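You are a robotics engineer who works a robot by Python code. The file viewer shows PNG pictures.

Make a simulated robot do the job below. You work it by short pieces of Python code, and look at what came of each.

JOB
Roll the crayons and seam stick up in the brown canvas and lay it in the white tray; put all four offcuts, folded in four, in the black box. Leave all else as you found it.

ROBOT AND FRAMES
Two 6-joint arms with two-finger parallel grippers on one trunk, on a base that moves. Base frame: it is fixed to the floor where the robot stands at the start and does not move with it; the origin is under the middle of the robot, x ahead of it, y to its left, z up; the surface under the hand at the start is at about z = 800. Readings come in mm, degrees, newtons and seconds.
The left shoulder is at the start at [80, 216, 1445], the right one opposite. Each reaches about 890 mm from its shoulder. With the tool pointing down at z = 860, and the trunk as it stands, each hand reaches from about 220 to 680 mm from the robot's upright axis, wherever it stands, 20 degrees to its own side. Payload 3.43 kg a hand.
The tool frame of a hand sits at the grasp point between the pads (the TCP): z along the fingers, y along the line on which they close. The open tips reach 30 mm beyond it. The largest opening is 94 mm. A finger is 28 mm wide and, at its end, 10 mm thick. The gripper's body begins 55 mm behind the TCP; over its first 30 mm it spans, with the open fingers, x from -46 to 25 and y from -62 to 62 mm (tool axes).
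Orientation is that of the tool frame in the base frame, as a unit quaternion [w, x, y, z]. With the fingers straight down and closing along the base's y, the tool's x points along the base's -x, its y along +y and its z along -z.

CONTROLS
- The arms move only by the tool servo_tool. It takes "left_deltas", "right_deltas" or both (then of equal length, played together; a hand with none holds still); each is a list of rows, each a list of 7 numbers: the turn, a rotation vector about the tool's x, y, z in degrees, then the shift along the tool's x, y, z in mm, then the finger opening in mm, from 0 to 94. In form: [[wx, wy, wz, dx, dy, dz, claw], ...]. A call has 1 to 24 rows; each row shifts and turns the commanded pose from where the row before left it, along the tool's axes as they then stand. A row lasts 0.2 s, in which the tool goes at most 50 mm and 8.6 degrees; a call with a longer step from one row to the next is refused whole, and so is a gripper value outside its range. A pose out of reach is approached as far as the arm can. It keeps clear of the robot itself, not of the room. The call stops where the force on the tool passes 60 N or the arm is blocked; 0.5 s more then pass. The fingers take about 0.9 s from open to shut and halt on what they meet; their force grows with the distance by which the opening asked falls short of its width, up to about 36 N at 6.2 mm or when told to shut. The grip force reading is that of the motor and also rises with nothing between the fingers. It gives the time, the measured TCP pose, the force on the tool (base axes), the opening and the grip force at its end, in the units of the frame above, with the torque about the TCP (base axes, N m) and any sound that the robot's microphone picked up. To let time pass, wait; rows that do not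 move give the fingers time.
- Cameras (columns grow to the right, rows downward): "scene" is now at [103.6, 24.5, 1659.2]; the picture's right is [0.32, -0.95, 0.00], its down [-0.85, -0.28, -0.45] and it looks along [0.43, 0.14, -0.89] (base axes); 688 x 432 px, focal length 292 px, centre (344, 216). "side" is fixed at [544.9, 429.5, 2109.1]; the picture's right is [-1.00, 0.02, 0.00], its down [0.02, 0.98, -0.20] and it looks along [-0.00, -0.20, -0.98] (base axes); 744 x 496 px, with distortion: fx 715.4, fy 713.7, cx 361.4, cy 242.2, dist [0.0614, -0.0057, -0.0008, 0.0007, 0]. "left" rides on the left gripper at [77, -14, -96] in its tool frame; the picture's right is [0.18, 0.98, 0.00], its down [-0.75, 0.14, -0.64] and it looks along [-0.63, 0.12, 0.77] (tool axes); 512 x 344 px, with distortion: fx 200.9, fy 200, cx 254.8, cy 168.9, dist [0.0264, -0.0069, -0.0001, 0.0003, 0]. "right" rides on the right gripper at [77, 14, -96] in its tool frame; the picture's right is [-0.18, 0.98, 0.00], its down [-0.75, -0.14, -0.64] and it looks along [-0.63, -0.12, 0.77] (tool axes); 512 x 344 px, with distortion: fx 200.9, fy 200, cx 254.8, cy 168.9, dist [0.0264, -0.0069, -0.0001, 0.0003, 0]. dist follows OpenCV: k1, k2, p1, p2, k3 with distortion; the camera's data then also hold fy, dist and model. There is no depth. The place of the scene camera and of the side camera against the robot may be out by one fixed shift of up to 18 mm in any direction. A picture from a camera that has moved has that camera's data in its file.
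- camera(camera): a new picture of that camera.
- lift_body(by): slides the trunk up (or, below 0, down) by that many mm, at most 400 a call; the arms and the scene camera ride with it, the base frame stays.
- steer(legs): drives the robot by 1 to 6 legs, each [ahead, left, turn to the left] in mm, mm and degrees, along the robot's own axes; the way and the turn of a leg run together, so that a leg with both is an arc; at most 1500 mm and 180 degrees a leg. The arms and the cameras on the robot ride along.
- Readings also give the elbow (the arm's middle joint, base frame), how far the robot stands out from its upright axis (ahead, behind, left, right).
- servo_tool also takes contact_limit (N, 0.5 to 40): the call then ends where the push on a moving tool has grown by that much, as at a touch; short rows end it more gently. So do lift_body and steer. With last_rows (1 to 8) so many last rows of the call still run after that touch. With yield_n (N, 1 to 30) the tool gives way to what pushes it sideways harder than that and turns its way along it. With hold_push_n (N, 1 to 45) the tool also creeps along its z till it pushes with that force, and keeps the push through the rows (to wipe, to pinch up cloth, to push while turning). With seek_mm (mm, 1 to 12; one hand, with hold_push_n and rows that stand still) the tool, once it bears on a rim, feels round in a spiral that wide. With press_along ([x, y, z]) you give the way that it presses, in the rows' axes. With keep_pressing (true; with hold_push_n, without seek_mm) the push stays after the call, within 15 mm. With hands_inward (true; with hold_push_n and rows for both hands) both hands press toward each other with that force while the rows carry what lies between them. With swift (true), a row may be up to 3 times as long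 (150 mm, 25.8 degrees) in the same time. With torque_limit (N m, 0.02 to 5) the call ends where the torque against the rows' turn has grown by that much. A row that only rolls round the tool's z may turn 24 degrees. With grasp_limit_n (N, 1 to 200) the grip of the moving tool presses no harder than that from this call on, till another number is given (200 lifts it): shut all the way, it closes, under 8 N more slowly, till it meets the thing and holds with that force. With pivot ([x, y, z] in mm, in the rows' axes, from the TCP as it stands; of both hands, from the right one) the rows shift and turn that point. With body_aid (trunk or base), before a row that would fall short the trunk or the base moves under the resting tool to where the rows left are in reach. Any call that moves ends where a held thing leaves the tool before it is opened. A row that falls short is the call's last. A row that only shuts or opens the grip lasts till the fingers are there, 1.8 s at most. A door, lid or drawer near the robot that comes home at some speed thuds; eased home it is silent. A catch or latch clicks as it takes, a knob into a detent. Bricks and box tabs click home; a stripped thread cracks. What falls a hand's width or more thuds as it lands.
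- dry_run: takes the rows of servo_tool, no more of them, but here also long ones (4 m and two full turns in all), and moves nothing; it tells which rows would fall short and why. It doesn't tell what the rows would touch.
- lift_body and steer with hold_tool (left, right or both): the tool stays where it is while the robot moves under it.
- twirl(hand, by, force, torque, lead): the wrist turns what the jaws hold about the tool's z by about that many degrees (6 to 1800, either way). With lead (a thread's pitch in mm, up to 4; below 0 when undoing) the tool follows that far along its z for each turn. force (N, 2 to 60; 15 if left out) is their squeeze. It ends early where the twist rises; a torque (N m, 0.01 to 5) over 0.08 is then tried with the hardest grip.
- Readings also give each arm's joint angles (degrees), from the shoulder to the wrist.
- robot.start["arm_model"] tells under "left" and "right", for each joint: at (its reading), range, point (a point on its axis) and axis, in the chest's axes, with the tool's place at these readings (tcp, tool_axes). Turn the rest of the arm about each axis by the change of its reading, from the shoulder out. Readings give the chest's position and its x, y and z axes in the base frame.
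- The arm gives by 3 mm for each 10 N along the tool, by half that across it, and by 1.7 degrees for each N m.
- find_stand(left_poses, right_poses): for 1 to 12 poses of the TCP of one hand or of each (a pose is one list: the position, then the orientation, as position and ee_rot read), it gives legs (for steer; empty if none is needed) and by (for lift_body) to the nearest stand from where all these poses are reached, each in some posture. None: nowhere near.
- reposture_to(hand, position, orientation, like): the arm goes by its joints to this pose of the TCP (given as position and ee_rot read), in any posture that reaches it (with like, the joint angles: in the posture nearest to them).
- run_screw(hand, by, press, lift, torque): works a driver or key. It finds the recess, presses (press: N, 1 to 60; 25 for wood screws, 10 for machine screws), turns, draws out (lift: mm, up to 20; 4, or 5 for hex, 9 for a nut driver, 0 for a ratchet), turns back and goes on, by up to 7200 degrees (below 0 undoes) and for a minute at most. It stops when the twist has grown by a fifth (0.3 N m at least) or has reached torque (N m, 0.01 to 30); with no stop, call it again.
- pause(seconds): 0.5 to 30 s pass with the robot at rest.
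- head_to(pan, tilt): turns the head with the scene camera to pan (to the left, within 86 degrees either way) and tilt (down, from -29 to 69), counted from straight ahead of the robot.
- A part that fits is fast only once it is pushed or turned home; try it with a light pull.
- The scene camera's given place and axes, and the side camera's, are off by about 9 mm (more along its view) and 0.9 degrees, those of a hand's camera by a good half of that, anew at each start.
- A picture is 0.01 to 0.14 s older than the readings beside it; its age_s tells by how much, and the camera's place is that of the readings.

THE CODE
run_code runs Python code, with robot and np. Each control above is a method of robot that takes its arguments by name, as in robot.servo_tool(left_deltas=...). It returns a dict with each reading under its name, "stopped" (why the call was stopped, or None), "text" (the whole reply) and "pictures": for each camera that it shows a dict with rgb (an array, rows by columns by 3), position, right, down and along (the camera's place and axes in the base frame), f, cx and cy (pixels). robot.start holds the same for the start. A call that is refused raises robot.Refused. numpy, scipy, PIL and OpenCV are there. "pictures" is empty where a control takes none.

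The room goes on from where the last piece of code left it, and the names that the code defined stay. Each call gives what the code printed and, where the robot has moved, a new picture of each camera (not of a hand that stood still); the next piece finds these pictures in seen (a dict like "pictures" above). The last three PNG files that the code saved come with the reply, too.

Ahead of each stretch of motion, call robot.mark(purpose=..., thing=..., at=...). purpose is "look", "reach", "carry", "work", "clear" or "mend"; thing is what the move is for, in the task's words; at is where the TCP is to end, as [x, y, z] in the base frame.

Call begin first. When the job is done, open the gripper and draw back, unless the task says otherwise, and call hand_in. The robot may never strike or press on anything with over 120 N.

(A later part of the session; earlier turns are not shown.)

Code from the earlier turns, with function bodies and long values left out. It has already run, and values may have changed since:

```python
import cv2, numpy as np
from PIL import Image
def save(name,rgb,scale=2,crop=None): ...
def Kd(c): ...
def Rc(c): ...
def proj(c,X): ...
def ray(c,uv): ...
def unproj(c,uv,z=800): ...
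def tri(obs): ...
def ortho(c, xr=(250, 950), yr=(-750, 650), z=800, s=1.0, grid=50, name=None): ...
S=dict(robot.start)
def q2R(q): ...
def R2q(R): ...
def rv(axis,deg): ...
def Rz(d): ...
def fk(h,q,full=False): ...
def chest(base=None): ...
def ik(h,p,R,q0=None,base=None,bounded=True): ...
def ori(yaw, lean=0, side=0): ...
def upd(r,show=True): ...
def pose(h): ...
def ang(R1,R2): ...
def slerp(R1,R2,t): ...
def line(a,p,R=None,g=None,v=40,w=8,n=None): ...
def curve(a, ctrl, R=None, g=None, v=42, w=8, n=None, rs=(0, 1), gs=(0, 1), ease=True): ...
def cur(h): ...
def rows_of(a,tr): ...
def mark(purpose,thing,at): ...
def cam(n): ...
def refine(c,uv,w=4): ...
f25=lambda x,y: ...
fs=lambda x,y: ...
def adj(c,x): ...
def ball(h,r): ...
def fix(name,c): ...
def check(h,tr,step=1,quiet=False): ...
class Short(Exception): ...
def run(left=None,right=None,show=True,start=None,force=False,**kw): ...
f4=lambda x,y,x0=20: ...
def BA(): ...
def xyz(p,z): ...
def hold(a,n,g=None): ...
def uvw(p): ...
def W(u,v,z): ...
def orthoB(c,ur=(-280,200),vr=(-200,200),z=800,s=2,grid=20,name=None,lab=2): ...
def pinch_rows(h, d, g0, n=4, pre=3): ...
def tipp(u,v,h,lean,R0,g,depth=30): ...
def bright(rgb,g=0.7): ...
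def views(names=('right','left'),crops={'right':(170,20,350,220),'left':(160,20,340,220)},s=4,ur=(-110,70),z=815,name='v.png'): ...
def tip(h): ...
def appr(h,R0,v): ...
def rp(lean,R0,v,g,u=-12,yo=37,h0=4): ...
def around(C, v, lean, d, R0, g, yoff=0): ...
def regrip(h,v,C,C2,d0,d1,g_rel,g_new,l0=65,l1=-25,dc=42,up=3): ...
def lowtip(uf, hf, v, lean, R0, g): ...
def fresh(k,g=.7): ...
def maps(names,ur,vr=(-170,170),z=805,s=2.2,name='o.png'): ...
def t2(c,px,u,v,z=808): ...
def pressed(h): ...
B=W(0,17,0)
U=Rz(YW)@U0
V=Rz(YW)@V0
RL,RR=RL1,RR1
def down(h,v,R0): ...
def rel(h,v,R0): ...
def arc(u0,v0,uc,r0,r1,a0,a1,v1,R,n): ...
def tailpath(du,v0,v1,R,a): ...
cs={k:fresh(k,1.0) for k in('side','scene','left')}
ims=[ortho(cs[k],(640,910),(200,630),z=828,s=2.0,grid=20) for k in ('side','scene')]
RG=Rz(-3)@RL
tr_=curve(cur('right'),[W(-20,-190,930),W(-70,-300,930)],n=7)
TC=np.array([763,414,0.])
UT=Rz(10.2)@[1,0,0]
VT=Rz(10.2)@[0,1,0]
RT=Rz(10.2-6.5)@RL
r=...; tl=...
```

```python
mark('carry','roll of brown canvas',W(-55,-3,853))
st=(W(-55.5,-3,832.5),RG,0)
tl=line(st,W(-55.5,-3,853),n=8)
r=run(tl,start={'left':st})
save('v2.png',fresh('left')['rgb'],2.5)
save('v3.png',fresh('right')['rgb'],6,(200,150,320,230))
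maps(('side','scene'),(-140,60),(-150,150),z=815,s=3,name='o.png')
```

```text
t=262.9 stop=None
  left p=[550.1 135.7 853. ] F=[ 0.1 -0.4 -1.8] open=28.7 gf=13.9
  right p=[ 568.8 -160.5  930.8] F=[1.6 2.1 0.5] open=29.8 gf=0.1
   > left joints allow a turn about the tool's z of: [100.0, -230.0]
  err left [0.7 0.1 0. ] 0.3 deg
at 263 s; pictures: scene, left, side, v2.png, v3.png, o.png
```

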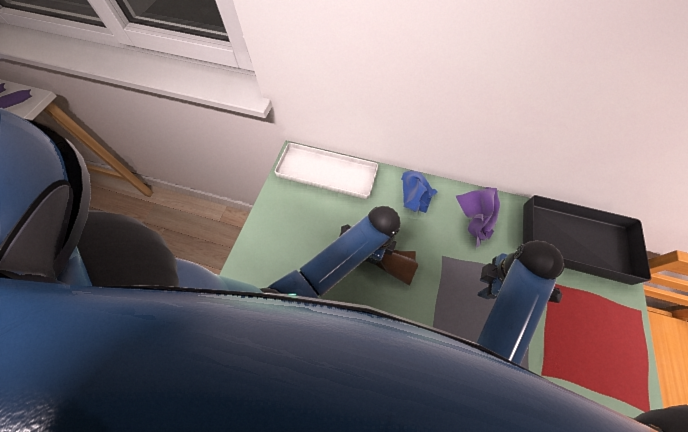

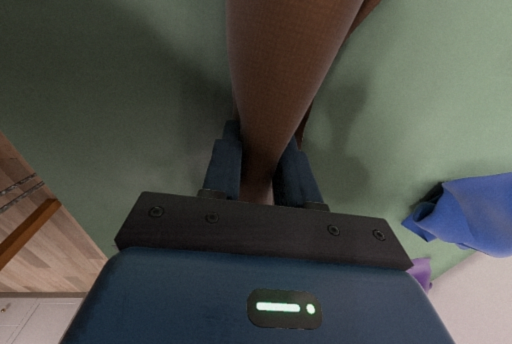

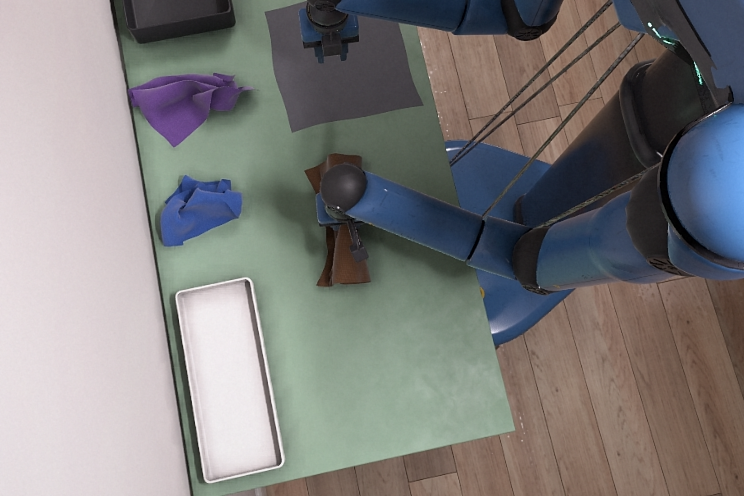

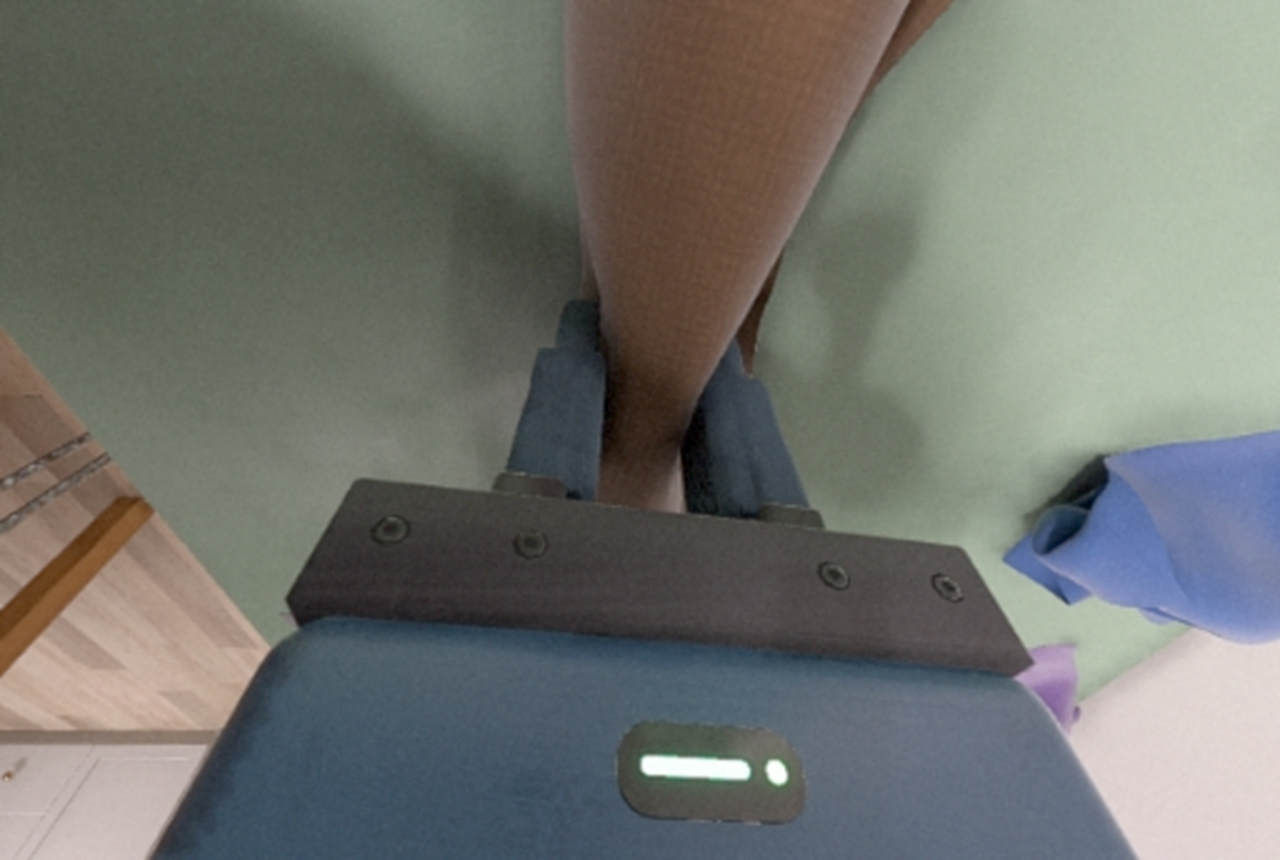

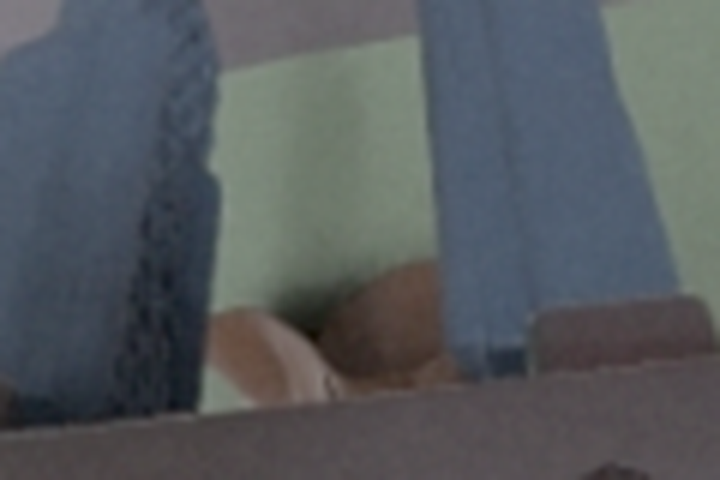

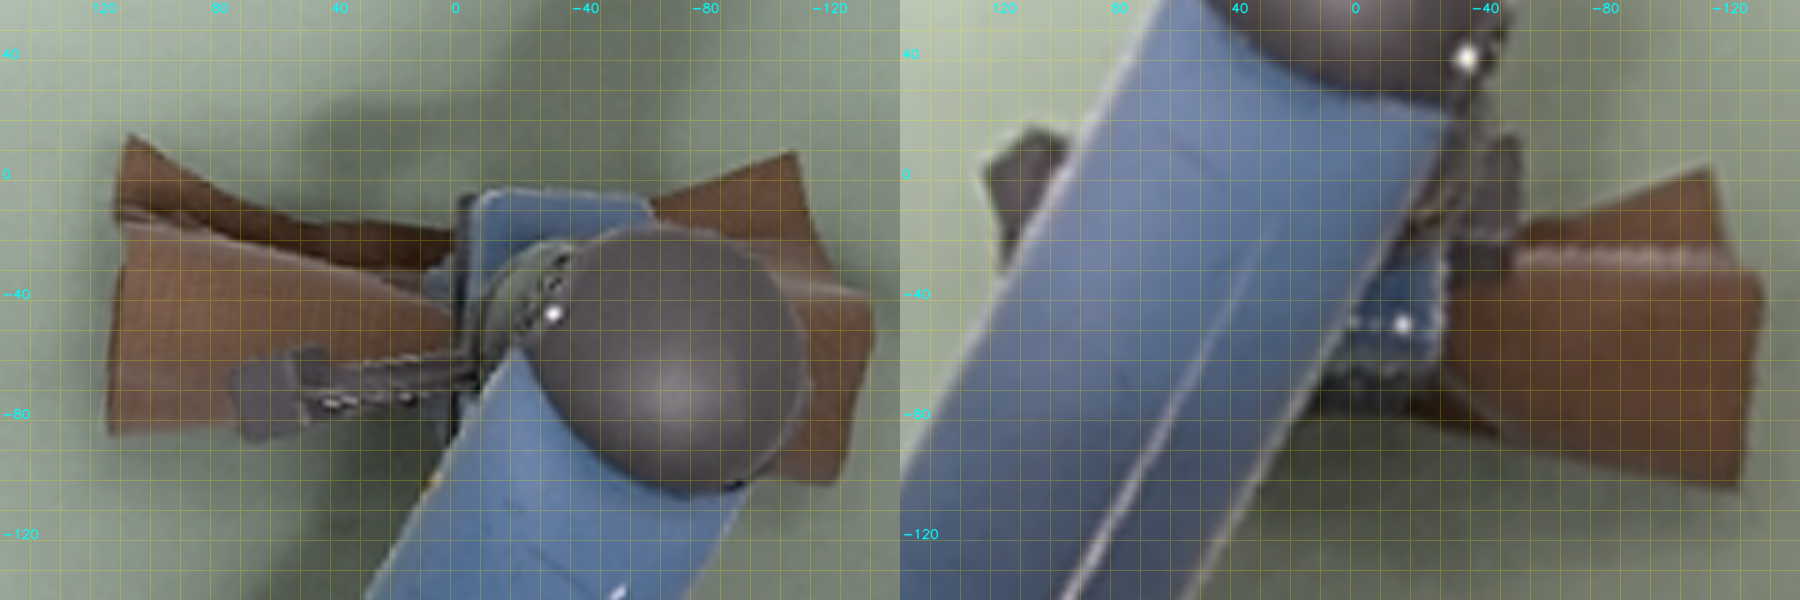

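```python
tl=line(cur('left'),W(-55.5,-3,875),n=8)
r=run(tl)
save('v2.png',fresh('left')['rgb'],2.5)
save('v3.png',fresh('scene')['rgb'],8,(320,210,440,300))
maps(('side','scene'),(-140,60),(-150,150),z=835,s=3,name='o.png')
```

```text
t=264.7 stop=None
  left p=[549.7 135.1 876. ] F=[-1.7  0.4 -1.4] open=28.7 gf=13.7
  right p=[ 568.8 -160.5  930.7] F=[1.6 2.2 0.6] open=29.8 gf=0.1
   > left joints allow a turn about the tool's z of: [100.0, -230.0]
  err left [ 0.3 -0.5  1. ] 0.0 deg
at 265 s; pictures: scene, left, side, v2.png, v3.png, o.png
```

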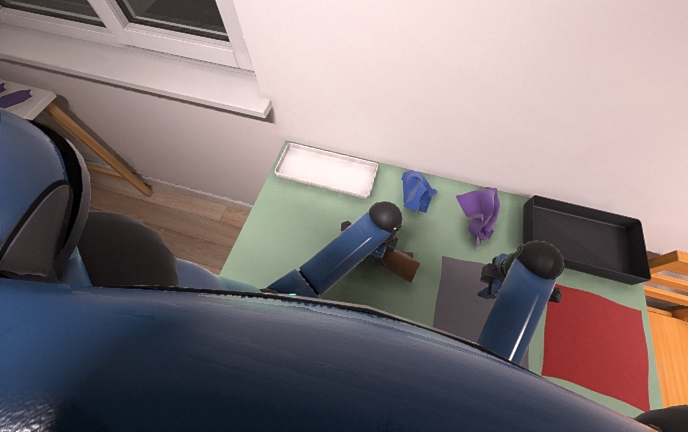

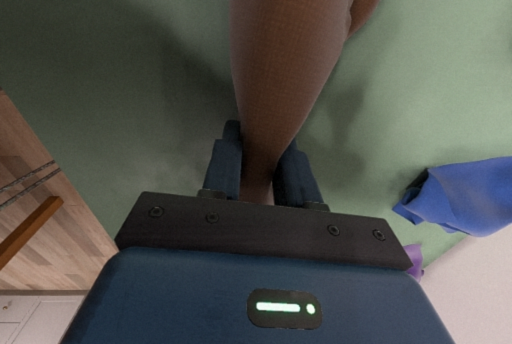

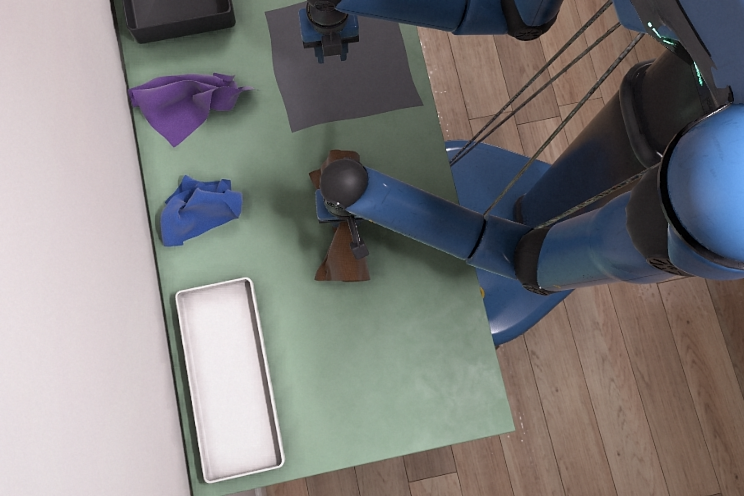

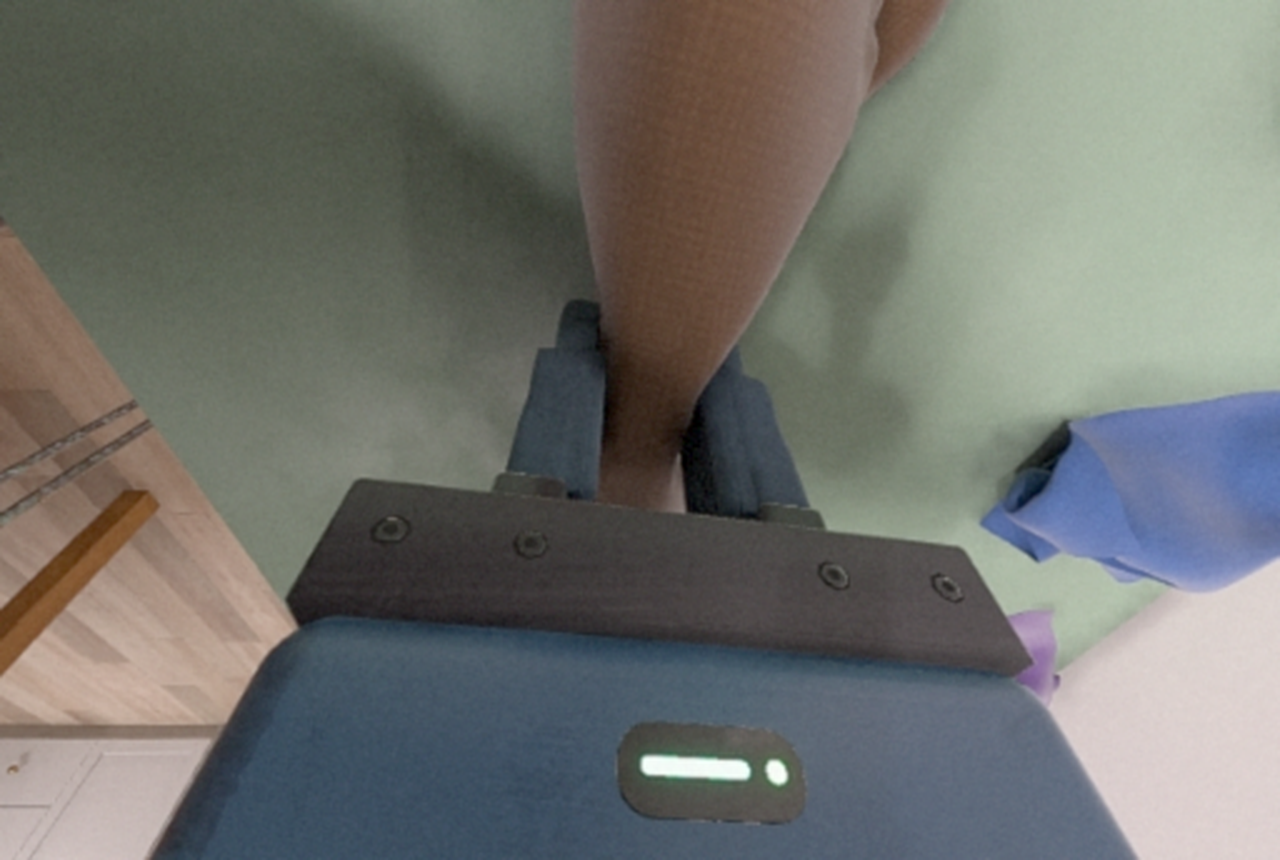

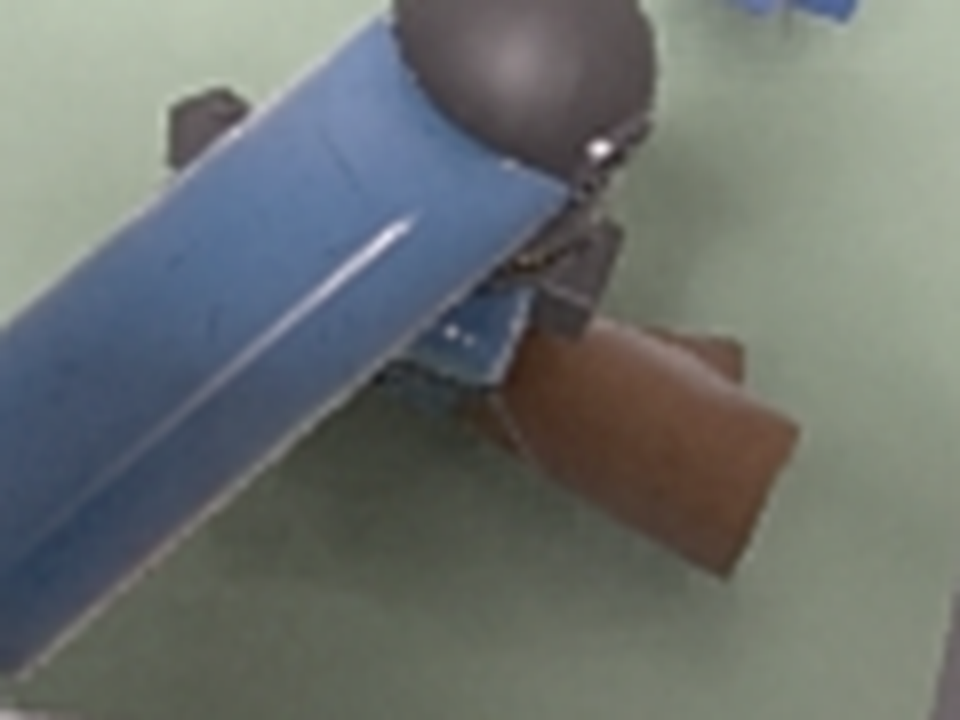

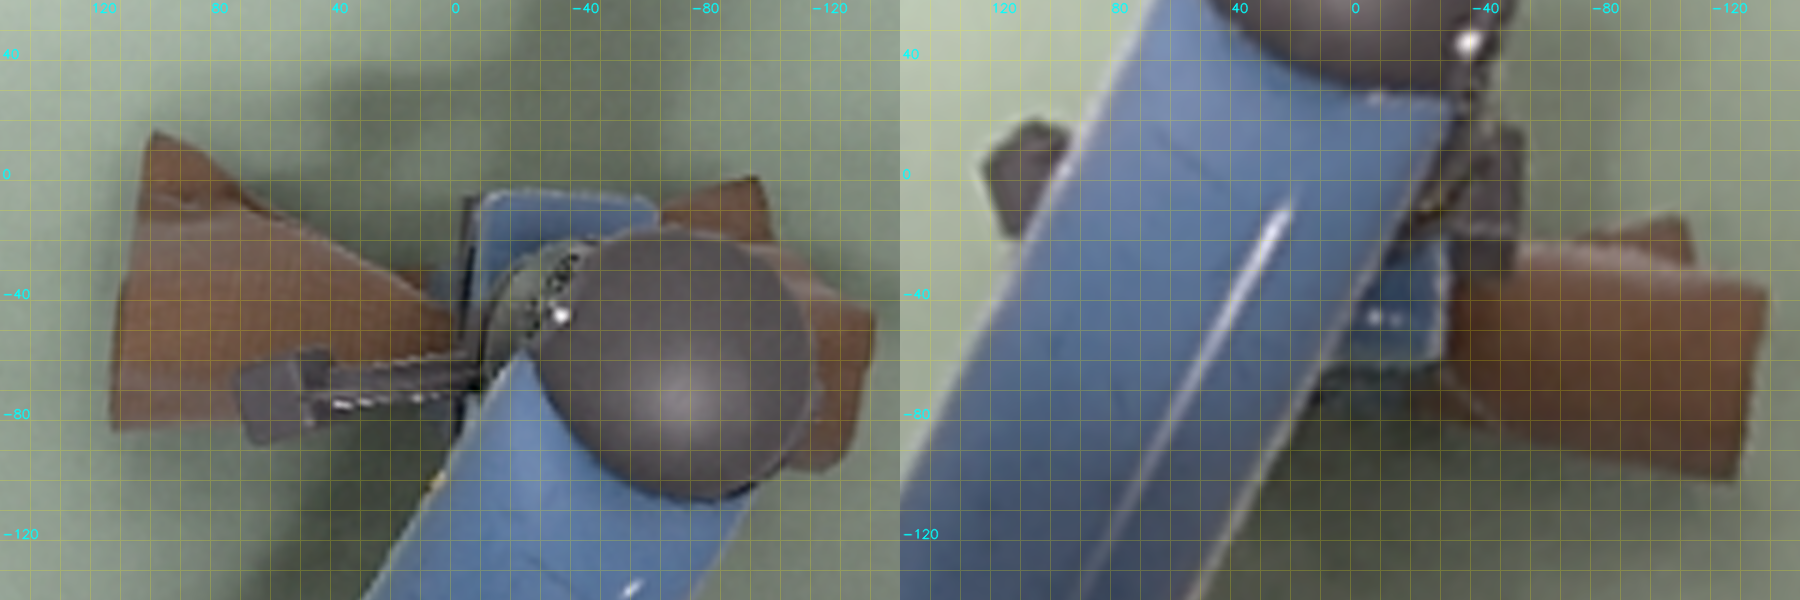

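```python
c=fresh('right',.6)
save('v3.png',c['rgb'],9,(200,160,320,230))
c=fresh('side',.6)
save('v2.png',c['rgb'],7,(290,135,400,300))
p,R=pose('left')
def tr_rows(h,tr): return rows_of(cur(h),tr)
tgt=TC-15*VT
tl=curve(cur('left'),[W(-55,-3,905),tgt-120*UT+[0,0,905],tgt-40*UT+[0,0,900]],R=RT,n=16)
tl+=line(tl[-1],tgt+[0,0,840],n=4)
print(robot.dry_run(left_deltas=rows_of(cur('left'),tl))['text'])
```

```text
left hand would fall short: row 20 (row 20: the arm is stretched; short by 11.0 mm and 0.0 degrees; the last pose is in reach with the trunk moved by -150.0 mm; with body_aid the robot looks for a place from which the rows are in reach)
at 265 s; pictures: scene, side, v3.png, v2.png
```

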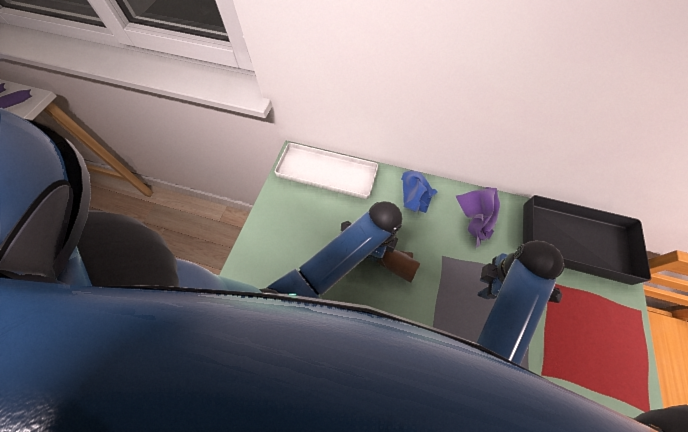

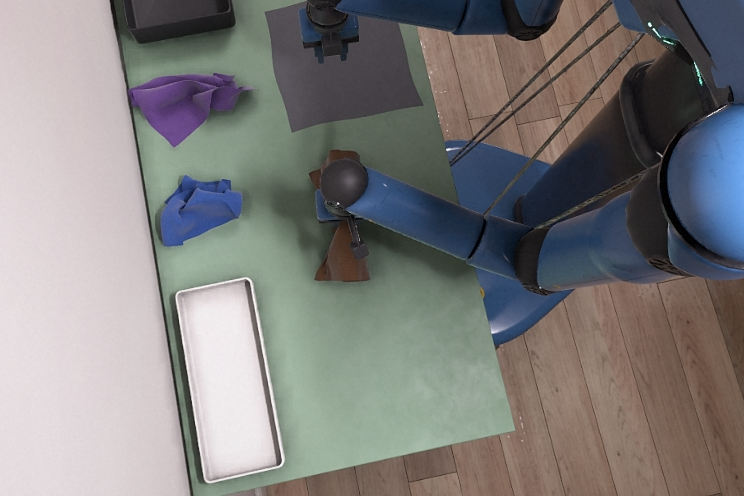

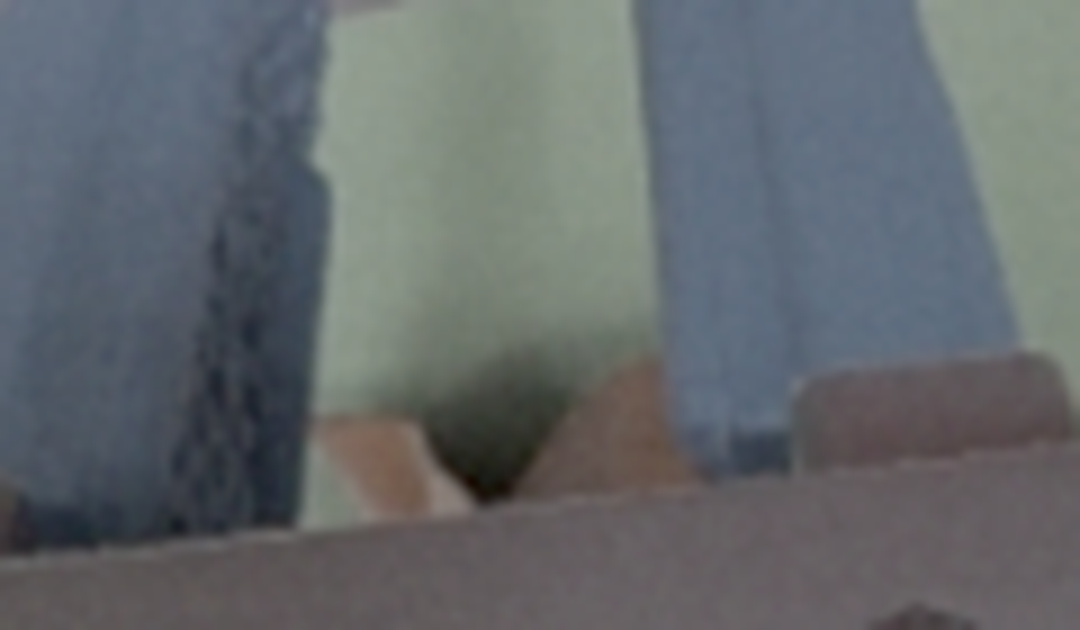

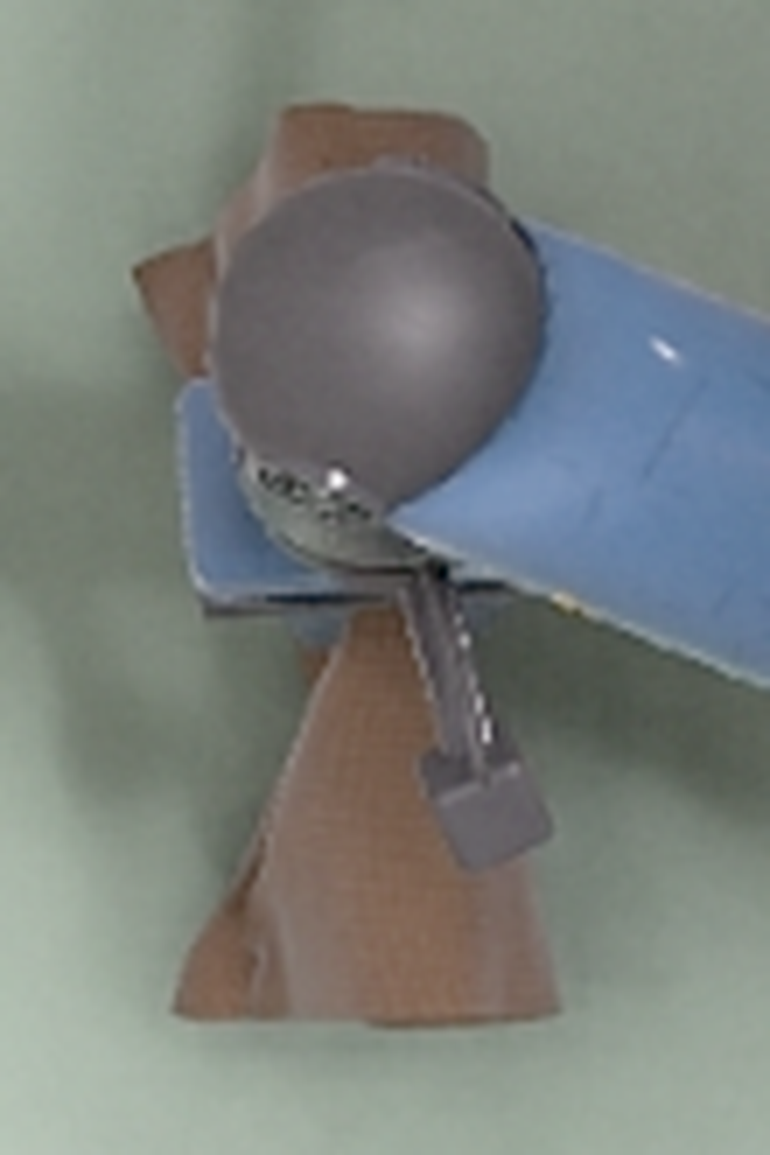

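```python
mark('carry','roll of brown canvas',W(-55,-3,900))
upd(robot.lift_body(by=-45,hold_tool='left'))
RLook=rv(U,42)@RR
tr_=line(cur('right'),W(-55,-250,895),R=RLook,g=60,n=8)
tl=line(cur('left'),W(-55.5,-3,900),n=8)
check('right',tr_)
r=run(tl,tr_)
c=fresh('right',.6)
save('v3.png',c['rgb'],6,(150,60,370,230))
print(S['chest'] if 'chest' in S else [k for k in S if 'chest' in k])
```

```text
t=266.1 stop=None
  left p=[549.1 134.7 876.3] F=[-0.3 -0.1 -1.2] open=28.7 gf=13.6
  right p=[ 569.1 -160.9  886.8] F=[ 0.5 -1.1  2.2] open=29.8 gf=0.0
check right n 8 err 0.0 jump 5 end [  26.5   -4.3  103.1   41.4 -112.5 -102.3] J6min -113 J4min 103
t=268.1 stop=None
  left p=[549.9 135.7 899.5] F=[ 0.   1.3 -1.3] open=28.7 gf=13.0
  right p=[ 577.6 -109.3  894.1] F=[1.1 0.2 0.2] open=59.7 gf=0.1
   > left joints allow a turn about the tool's z of: [100.0, -230.0]
   > right joints allow a turn about the tool's z of: [270.0, -70.0]
  err left [ 0.5  0.1 -0.5] 0.0 deg
  err right [-0.3  0.4 -0.9] 0.1 deg
['chest position', 'chest axes']
at 268 s; pictures: scene, right, left, side, v3.png
```

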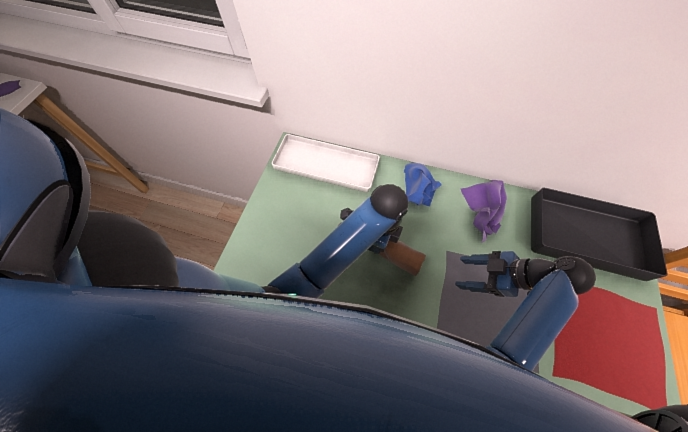

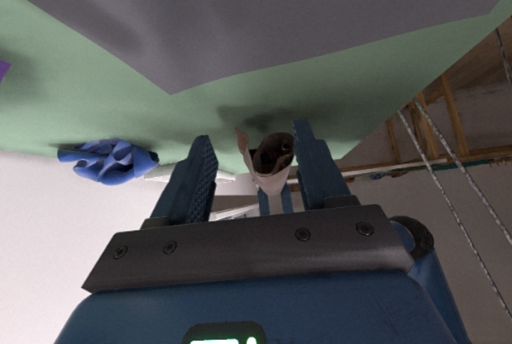

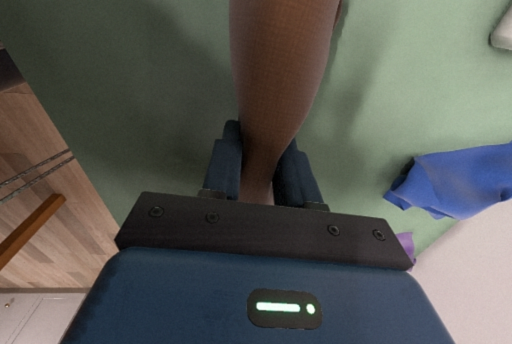

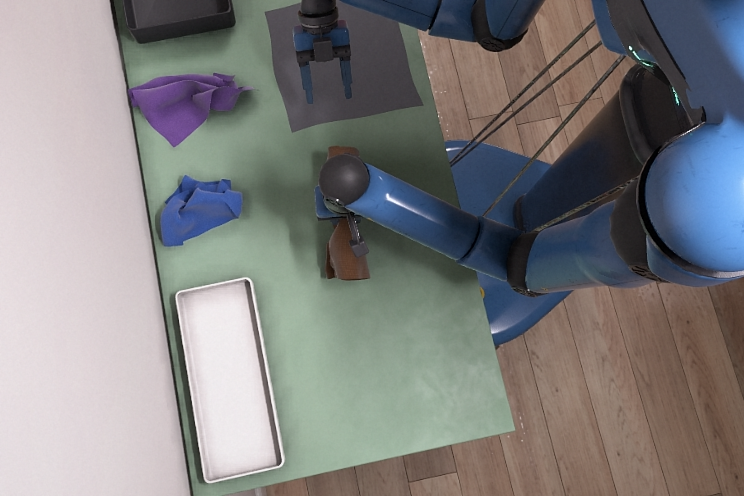

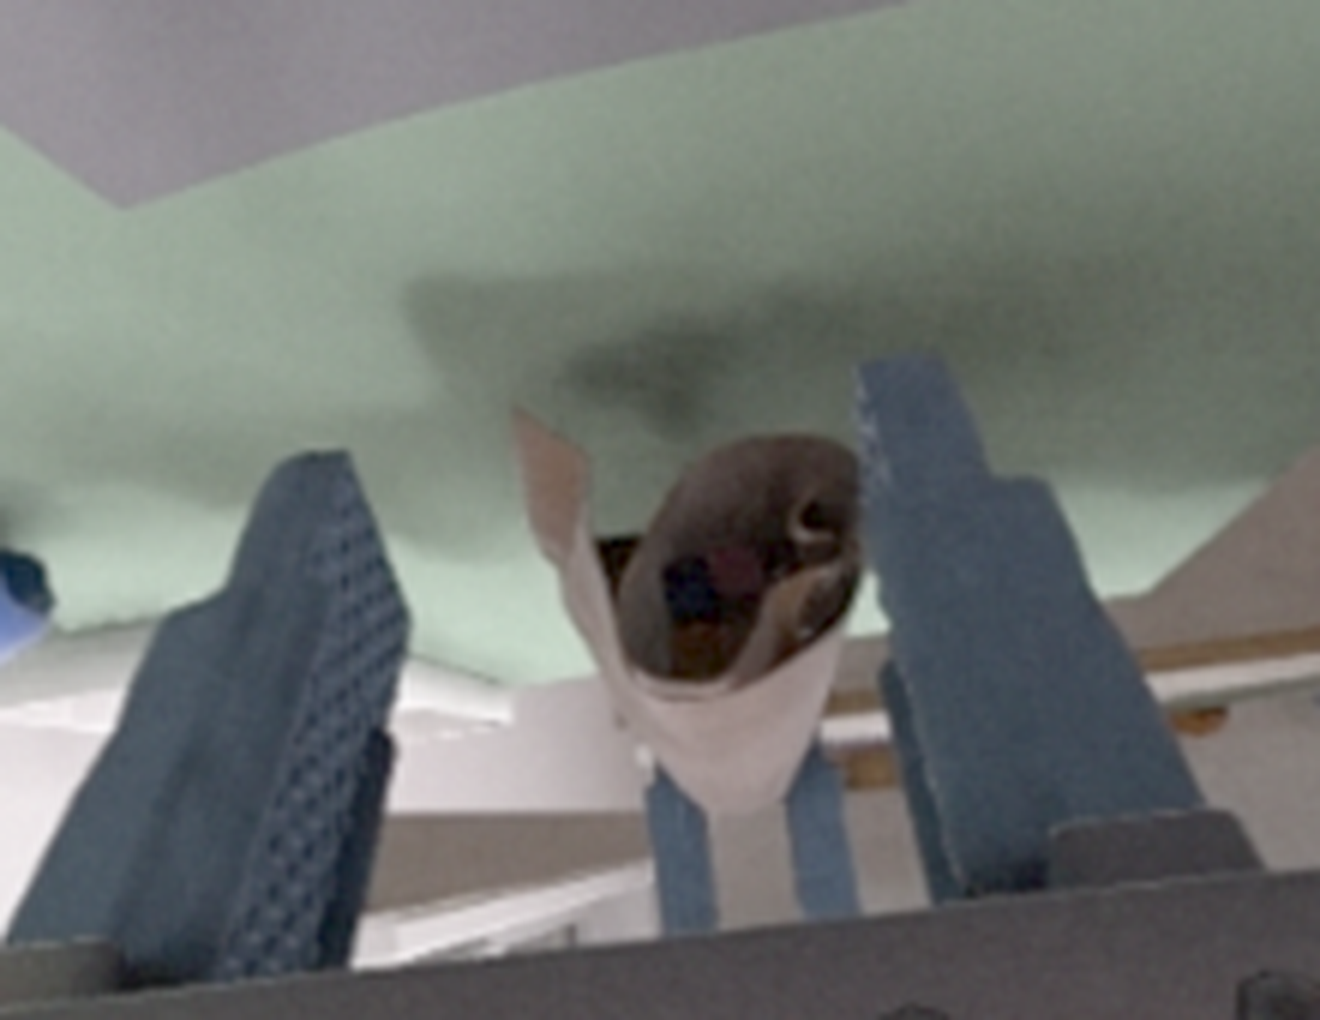

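```python
c=fix('right',cam('right'))
def onv(px,v):
    d=ray(c,px)[0];o=np.array(c['position']);t=(v-(o-B)@V)/(d@V);return np.round(uvw(o+t*d)[0],1)
for n,(x,y),v in [('bottom',(790,435),-122),('tail corner',(515,403),-105),('tail mid bottom',(615,538),-3),('top end',(700,690),-135),('top mid',(745,815),-17),('back',(620,600),-130),('front',(865,500),-125),('blue',(690,590),-80),('pink',(735,570),-78),('stick/yellow',(700,650),-90)]:
    print(n,onv((150+x/6,60+y/6),v))
g=np.clip((c['rgb'].astype(float)/90)**.6*255,0,255)
save('v3.png',g,18,(228,120,305,200))
print(S['chest position'],S['chest axes'])
```

```text
bottom [ -82.1 -122.   831.9]
tail corner [ -19.7 -105.   807.7]
tail mid bottom [-26.9  -3.  818.1]
top end [ -56.6 -135.   885.8]
top mid [-56.8 -17.  910.7]
back [ -42.1 -130.   864.1]
front [ -95.4 -125.   849.5]
blue [-53.6 -80.  854.1]
pink [-65.3 -78.  850.3]
stick/yellow [-54.8 -90.  871. ]
[166.9, 53.7, 1399.2] [[0.9877, 0.1565, -0.0004], [-0.1565, 0.9877, 0.0002], [0.0004, -0.0001, 1.0]]
at 268 s; pictures: v3.png
```

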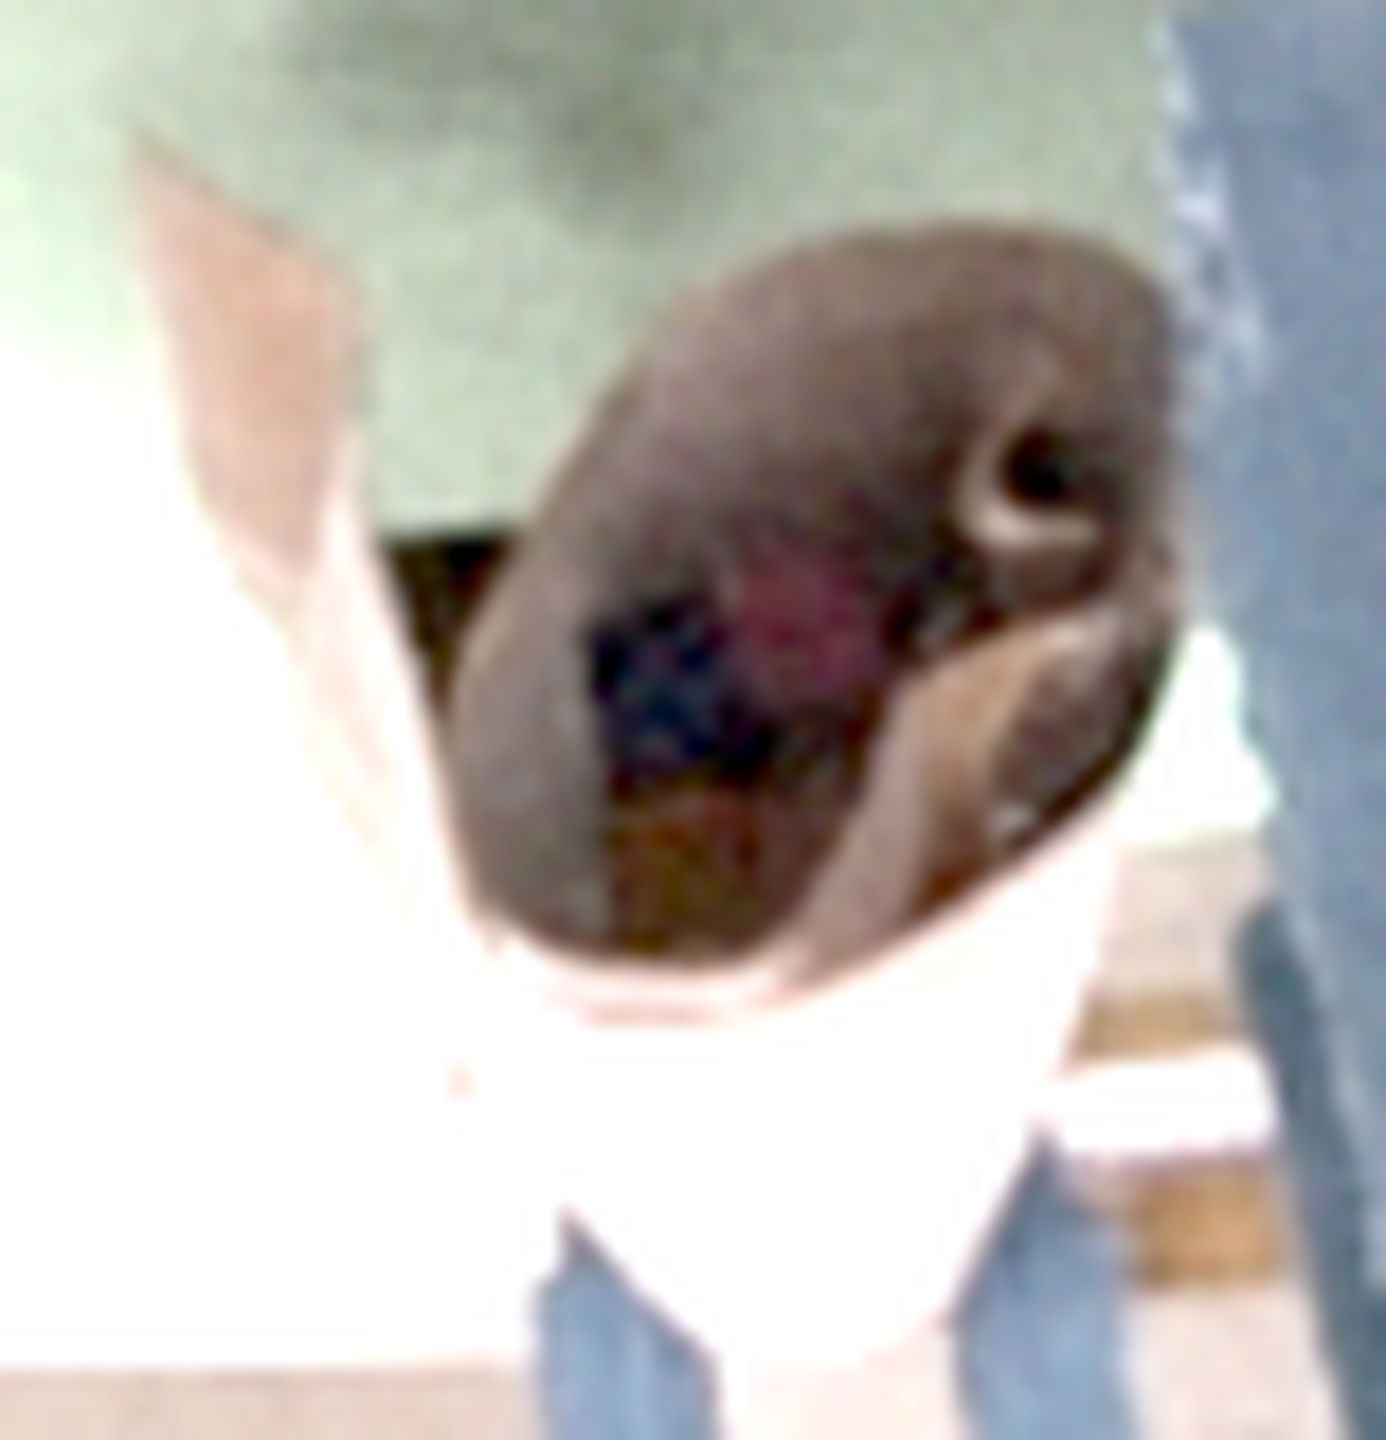

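```python
mark('carry','roll of brown canvas (to the white tray)',TC+22*UT+[0,0,855])
def T(a,z,b=0): return TC+a*UT+b*VT+[0,0,z]
tl=curve(cur('left'),[W(-55,120,918),T(-170,916),T(-48,912)],R=RT,v=27)
tr_=line(cur('right'),[545,-110,925],R=Rz(2.5)@RR,g=24,n=8)
print(len(tl))
r=run(tl,tr_)
save('v2.png',fresh('left',.8)['rgb'],2.5)
ortho(fresh('side',.9),(600,900),(200,630),z=835,s=2.5,grid=20,name='o.png');
```

```text
17
t=271.9 stop=None
  left p=[716.6 405.3 911.9] F=[-1.7 -0.5 -0.7] open=28.5 gf=12.8
  right p=[ 545.7 -110.8  925. ] F=[ 0.   1.6 -1. ] open=23.8 gf=0.1
   > left joints allow a turn about the tool's z of: [70.0, -260.0]
   > right joints allow a turn about the tool's z of: [260.0, -80.0]
  err left [ 0.8 -0.2 -0.1] 0.3 deg
  err right [ 0.7 -0.8  0. ] 0.3 deg
at 273 s; pictures: scene, right, left, side, v2.png, o.png
```

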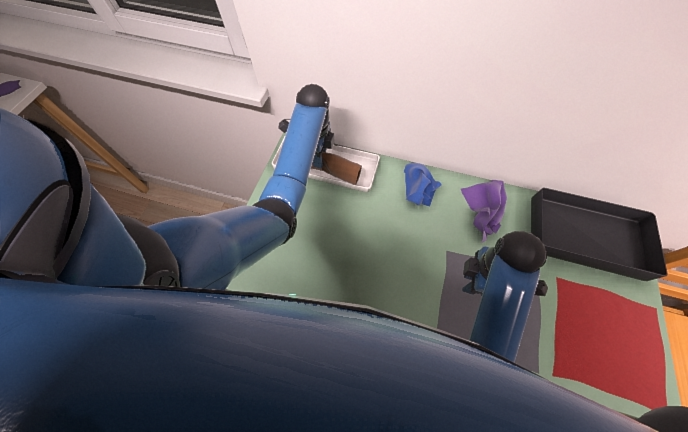

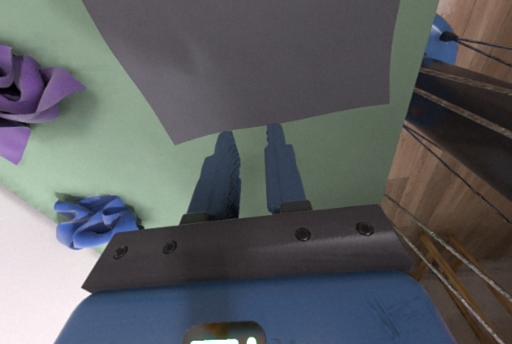

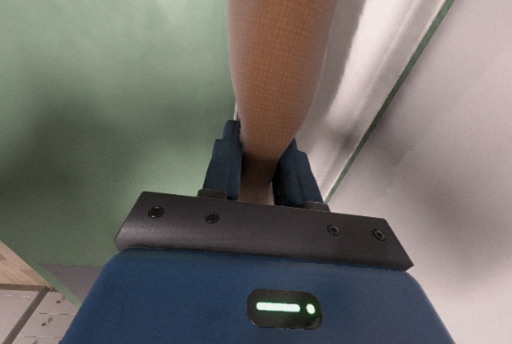

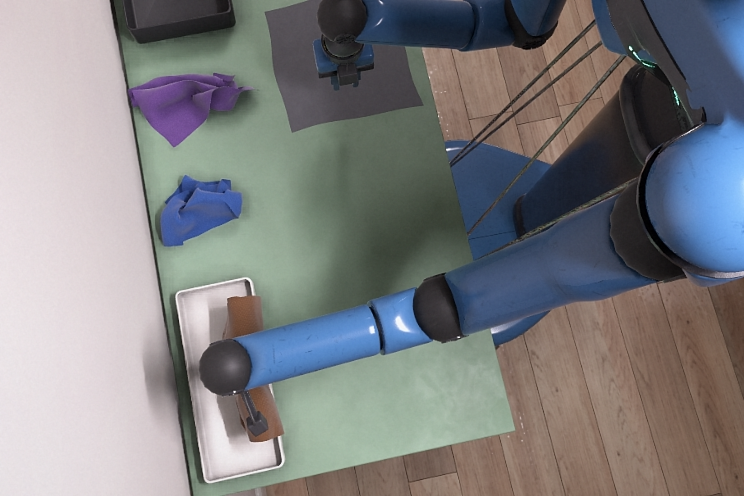

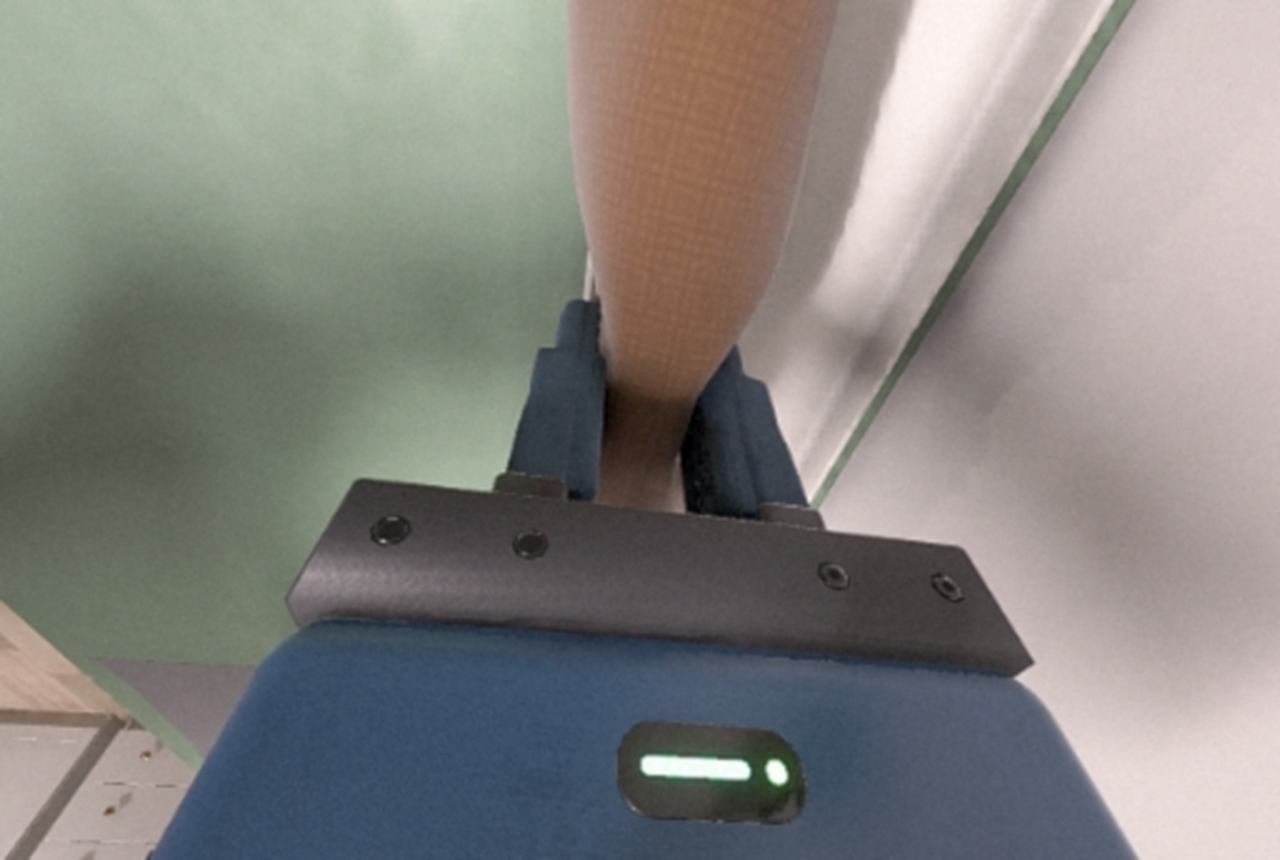

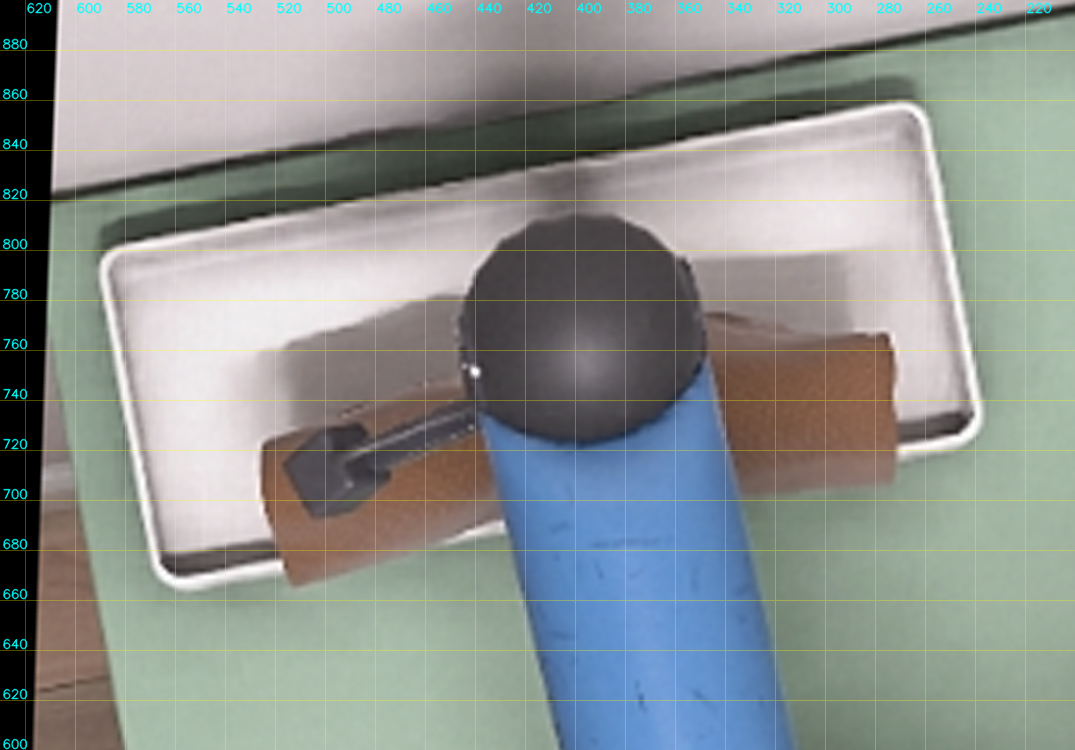

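```python
tl=line(cur('left'),T(-32,893,4),n=2)
tl+=line(tl[-1],T(18,857,6),n=8)
r=run(tl,contact_limit=7)
save('v2.png',fresh('left',.8)['rgb'],2.5)
ortho(fresh('side',.9),(620,900),(200,630),z=825,s=2.5,grid=20,name='o.png');
print((pose('left')[0]-TC)@UT)
```

```text
t=278.3 stop=None
  left p=[779.6 423.7 857.7] F=[-1.7  1.   0.9] open=28.5 gf=13.0
  right p=[ 545.4 -110.9  925.1] F=[-0.3  1.6 -1. ] open=23.8 gf=0.1
   > left joints allow a turn about the tool's z of: [70.0, -260.0]
  err left [-0.1  0.6  0.7] 0.1 deg
18.055369073389393
at 278 s; pictures: scene, left, side, v2.png, o.png
```

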